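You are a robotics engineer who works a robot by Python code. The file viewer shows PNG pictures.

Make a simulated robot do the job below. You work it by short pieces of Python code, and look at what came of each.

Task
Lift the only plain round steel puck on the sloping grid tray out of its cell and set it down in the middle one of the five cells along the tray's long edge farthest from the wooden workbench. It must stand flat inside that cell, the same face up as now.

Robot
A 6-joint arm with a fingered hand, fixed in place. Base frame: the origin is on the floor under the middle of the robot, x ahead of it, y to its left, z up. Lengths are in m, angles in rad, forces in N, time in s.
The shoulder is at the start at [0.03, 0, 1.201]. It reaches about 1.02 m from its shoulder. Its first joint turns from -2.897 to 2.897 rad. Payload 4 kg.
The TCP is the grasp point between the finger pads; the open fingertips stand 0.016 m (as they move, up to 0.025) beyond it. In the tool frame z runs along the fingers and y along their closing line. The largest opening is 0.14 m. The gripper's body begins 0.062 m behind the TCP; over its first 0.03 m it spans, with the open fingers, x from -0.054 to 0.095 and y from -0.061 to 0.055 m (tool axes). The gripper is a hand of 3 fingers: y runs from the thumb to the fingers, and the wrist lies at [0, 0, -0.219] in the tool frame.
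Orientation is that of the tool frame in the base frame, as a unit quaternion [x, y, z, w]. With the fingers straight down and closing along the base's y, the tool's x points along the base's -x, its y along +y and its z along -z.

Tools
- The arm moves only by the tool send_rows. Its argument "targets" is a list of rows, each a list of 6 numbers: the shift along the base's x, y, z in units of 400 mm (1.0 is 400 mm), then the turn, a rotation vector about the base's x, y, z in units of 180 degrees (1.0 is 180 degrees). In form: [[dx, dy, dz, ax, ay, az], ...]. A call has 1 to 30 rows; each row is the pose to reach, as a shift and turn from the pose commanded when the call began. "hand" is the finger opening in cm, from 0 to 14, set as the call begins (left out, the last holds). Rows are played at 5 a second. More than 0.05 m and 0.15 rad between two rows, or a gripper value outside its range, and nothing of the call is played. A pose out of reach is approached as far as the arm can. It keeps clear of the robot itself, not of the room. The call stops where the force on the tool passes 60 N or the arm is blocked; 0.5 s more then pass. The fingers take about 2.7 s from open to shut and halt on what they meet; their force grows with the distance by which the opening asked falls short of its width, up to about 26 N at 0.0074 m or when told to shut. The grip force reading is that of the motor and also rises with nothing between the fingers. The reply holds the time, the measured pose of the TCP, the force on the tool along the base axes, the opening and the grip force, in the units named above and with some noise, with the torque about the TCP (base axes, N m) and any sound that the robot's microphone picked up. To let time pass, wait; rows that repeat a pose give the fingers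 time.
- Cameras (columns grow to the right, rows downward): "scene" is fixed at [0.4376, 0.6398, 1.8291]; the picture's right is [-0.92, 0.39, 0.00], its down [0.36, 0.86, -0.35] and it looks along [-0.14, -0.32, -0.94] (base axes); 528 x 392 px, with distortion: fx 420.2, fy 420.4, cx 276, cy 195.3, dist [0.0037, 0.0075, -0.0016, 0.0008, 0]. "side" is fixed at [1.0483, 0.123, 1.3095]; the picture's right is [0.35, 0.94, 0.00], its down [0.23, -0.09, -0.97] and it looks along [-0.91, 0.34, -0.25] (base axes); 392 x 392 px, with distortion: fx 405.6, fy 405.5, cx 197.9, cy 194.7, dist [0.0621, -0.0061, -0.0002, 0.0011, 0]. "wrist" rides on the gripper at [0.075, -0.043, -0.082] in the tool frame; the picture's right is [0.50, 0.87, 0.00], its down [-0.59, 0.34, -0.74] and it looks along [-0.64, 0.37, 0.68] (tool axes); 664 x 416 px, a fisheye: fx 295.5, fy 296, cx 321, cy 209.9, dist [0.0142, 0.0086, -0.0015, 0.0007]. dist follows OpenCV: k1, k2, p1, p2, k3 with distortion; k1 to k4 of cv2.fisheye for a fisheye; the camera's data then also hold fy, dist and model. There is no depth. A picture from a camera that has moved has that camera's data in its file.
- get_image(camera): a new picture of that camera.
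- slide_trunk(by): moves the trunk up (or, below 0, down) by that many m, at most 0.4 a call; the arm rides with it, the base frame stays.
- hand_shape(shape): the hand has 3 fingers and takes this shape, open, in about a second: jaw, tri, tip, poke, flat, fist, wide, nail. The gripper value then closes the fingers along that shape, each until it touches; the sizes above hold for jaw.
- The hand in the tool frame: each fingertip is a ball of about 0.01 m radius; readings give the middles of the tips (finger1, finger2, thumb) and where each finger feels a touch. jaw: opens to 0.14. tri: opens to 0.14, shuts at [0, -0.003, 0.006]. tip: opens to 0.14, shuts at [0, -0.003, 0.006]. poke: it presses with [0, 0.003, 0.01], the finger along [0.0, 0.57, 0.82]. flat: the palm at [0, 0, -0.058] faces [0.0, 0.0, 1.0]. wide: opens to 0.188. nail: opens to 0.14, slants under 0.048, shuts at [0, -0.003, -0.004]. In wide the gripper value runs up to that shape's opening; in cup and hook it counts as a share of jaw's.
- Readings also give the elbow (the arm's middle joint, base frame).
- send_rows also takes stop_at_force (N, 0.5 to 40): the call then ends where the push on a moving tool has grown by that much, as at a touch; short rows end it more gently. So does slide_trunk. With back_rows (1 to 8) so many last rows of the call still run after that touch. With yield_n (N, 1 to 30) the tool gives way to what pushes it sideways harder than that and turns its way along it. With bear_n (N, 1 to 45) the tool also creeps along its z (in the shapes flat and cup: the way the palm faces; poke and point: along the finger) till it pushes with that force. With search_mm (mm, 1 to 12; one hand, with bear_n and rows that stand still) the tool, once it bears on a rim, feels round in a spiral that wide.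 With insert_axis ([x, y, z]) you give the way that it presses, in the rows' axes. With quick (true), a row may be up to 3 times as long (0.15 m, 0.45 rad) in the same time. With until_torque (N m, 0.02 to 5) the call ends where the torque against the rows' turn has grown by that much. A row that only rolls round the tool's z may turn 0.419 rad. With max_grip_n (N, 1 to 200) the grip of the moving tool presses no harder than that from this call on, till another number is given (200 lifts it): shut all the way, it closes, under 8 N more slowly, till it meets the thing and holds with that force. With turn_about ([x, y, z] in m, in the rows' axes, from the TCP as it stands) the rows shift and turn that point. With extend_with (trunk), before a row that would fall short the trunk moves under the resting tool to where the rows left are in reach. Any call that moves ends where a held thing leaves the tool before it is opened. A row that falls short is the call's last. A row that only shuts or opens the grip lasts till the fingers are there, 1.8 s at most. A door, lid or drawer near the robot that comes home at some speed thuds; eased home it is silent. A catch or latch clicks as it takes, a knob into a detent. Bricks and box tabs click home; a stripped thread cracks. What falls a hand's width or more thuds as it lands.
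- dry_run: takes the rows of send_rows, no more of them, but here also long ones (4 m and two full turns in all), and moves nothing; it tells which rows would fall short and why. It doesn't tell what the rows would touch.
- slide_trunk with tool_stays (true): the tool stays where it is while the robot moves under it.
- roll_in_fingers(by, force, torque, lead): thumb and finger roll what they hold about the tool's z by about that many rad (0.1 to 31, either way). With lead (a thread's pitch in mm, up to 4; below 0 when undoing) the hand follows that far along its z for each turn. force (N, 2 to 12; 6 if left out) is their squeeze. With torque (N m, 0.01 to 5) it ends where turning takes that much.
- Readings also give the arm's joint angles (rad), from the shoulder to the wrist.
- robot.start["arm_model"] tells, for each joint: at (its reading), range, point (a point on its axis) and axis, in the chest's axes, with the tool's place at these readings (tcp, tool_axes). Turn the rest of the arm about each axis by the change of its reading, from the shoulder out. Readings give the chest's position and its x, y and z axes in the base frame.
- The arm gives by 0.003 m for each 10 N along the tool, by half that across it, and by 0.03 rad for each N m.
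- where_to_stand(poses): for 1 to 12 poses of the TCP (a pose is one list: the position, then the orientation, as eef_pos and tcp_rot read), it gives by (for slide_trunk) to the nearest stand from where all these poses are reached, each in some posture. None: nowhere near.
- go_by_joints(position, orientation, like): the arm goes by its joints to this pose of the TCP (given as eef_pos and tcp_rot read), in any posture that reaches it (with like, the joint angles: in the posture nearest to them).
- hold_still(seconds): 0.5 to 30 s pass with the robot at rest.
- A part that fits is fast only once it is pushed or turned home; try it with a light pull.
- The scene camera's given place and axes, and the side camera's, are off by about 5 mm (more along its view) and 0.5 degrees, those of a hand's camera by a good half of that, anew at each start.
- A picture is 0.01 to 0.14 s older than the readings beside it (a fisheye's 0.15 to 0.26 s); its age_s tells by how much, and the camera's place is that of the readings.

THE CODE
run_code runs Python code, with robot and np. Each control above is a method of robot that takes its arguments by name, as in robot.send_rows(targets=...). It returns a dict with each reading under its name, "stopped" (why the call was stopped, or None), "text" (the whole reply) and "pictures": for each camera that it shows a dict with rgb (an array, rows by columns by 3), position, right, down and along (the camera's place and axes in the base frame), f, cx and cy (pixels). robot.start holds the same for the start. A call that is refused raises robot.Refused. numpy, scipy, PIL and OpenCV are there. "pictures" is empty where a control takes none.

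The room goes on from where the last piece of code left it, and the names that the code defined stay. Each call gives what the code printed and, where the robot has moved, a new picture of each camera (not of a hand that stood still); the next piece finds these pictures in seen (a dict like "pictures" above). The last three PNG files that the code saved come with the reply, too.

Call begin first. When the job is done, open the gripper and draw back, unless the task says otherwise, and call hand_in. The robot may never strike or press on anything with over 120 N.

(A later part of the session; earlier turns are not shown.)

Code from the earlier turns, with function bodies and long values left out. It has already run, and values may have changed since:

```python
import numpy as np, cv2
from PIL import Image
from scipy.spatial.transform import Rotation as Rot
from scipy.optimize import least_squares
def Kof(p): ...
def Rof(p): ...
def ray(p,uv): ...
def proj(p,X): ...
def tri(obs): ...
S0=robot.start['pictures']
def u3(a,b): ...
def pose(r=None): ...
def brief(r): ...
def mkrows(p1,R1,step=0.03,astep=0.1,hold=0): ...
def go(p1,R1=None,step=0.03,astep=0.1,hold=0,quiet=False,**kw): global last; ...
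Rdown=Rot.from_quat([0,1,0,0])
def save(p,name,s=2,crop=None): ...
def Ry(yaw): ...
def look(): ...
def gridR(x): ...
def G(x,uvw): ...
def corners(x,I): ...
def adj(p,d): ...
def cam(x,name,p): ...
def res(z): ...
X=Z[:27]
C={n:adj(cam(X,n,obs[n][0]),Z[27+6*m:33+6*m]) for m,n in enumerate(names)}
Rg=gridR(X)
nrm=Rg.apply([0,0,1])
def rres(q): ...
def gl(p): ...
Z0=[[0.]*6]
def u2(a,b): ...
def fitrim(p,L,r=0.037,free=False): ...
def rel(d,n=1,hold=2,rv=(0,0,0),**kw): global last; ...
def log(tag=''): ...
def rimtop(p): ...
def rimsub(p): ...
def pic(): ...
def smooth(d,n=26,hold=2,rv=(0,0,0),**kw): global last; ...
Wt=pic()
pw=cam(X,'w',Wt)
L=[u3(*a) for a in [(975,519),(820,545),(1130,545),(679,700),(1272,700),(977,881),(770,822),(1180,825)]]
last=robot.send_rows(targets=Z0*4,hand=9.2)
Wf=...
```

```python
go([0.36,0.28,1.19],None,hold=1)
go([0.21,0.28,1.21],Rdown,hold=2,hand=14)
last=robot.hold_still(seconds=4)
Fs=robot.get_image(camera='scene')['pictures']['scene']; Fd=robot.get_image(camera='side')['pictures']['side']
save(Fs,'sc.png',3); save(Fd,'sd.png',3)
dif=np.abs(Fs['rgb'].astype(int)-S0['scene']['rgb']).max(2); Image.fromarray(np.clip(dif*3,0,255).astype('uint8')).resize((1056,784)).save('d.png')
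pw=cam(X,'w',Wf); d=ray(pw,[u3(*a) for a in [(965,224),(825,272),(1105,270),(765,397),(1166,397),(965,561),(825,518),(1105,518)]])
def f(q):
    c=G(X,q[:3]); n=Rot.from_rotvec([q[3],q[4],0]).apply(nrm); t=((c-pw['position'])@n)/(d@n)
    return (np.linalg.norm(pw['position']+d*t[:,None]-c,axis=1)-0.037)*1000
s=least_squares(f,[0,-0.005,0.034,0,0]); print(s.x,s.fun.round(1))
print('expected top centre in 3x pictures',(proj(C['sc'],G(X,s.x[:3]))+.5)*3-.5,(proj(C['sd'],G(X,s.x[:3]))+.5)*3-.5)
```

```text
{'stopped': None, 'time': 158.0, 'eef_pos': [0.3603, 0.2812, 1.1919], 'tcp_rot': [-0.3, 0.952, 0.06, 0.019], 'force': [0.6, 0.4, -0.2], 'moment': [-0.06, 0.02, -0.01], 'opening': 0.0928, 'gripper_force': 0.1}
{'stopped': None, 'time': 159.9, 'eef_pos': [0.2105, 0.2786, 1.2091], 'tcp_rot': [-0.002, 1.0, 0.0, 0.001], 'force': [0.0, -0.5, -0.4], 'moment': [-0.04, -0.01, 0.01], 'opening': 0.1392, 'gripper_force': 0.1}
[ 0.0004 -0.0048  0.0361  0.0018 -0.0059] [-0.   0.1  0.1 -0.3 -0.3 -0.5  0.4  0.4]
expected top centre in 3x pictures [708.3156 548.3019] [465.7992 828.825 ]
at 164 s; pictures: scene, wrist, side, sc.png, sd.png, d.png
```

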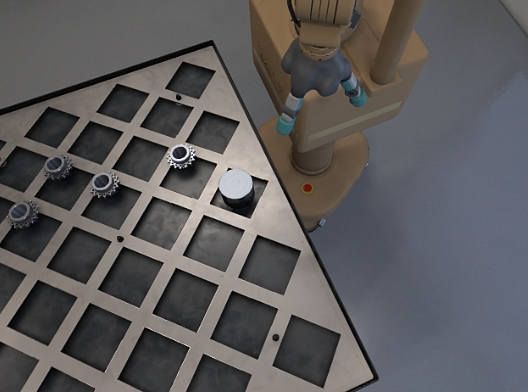

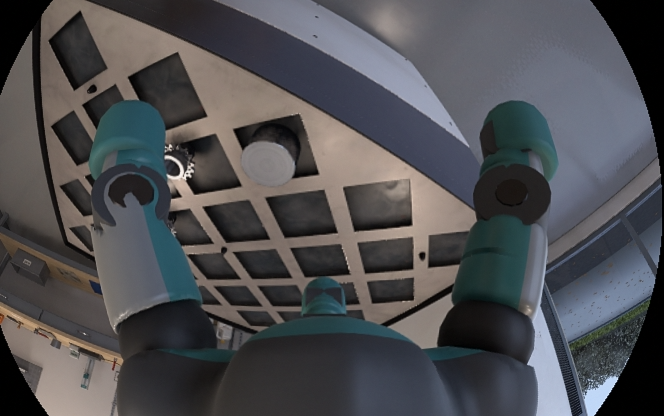

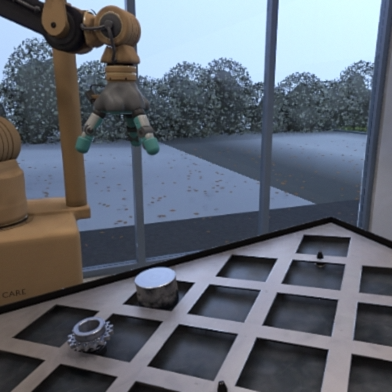

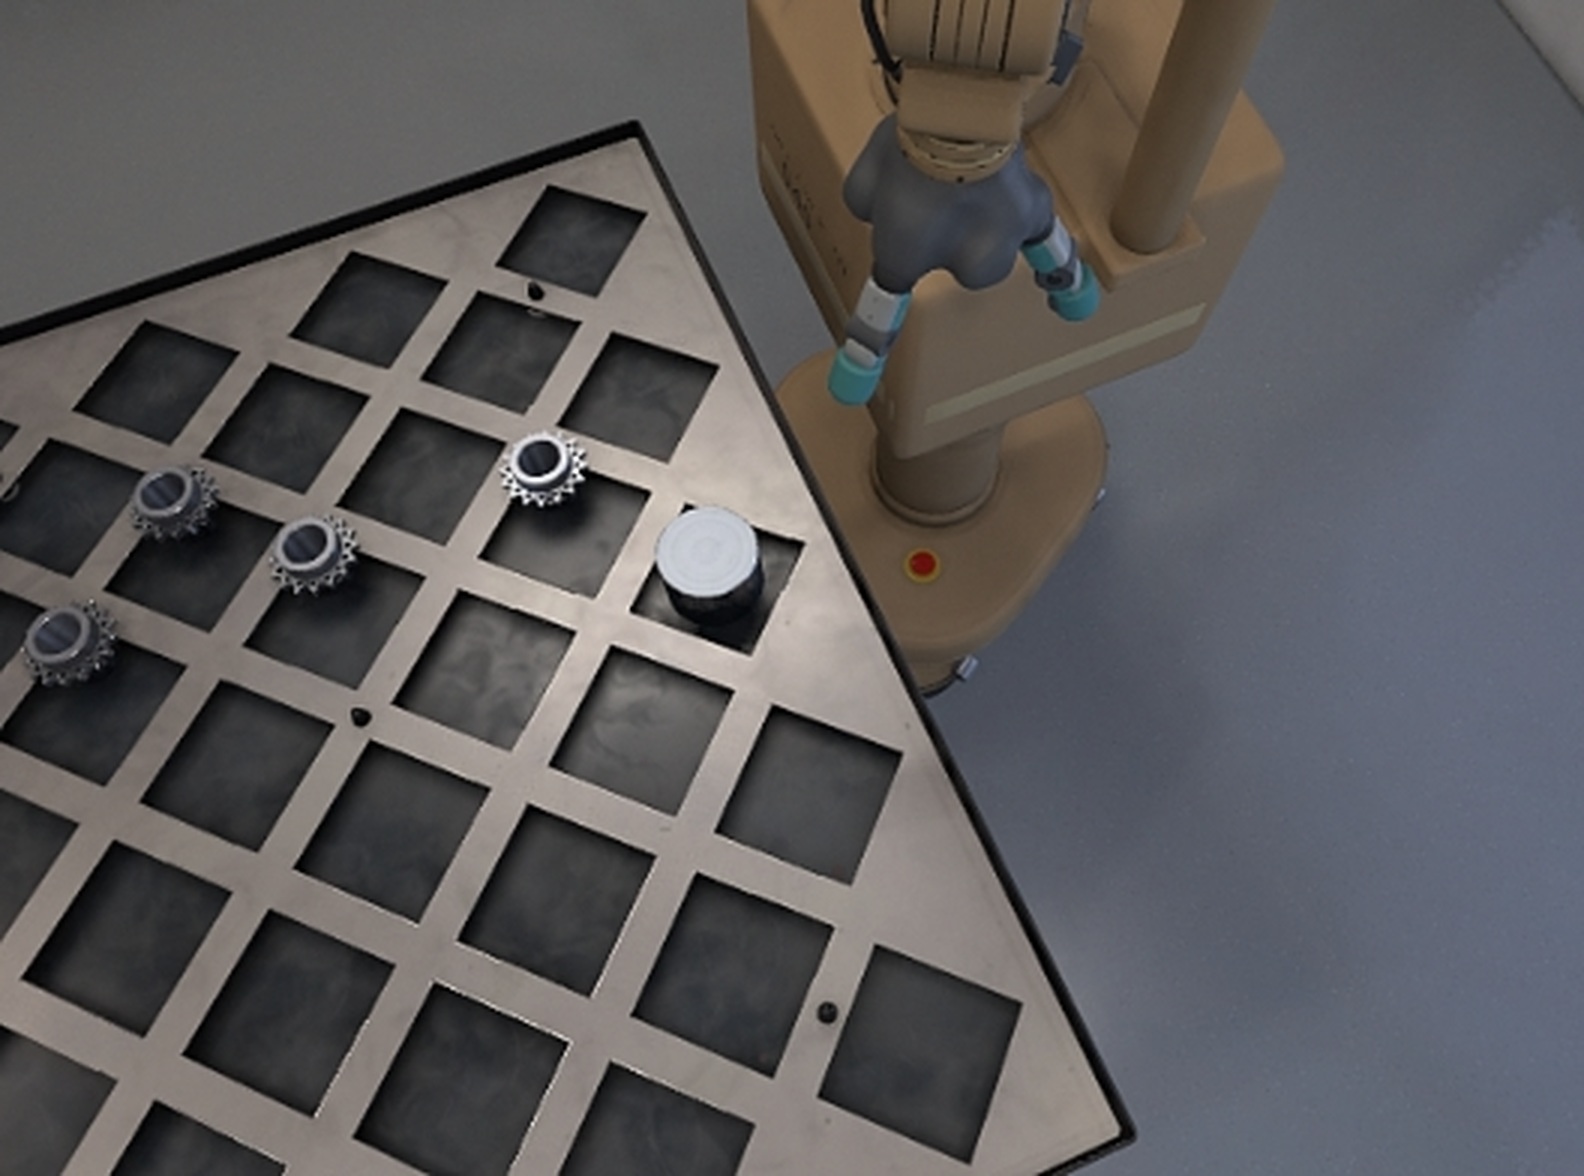

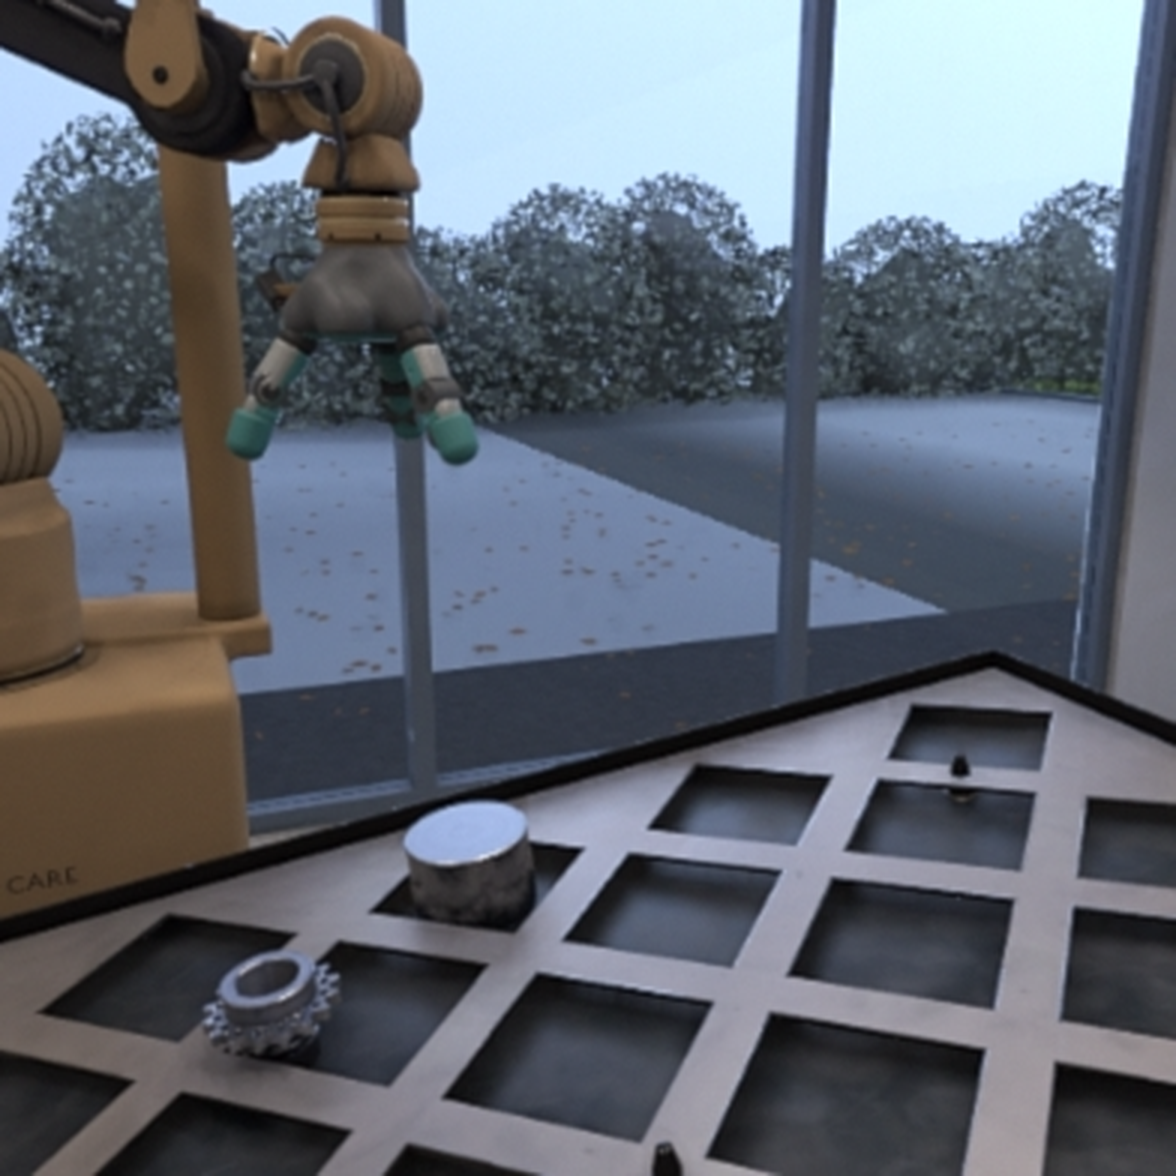

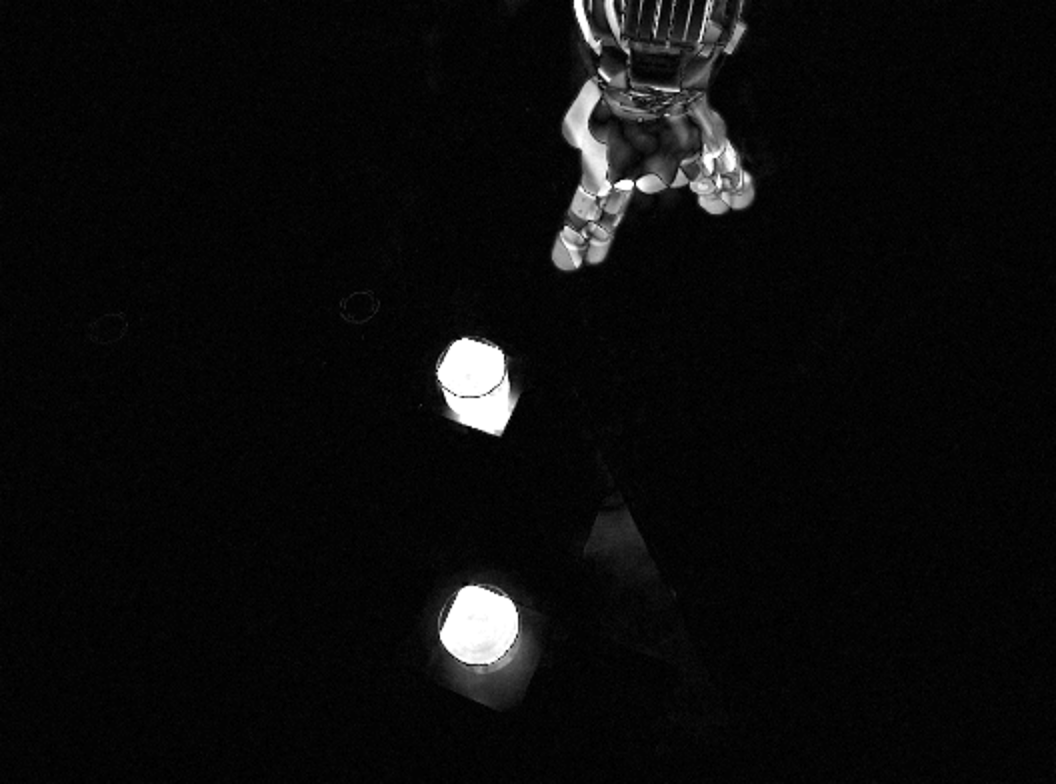

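Request:
hand_in()

```text
Handed in.
```

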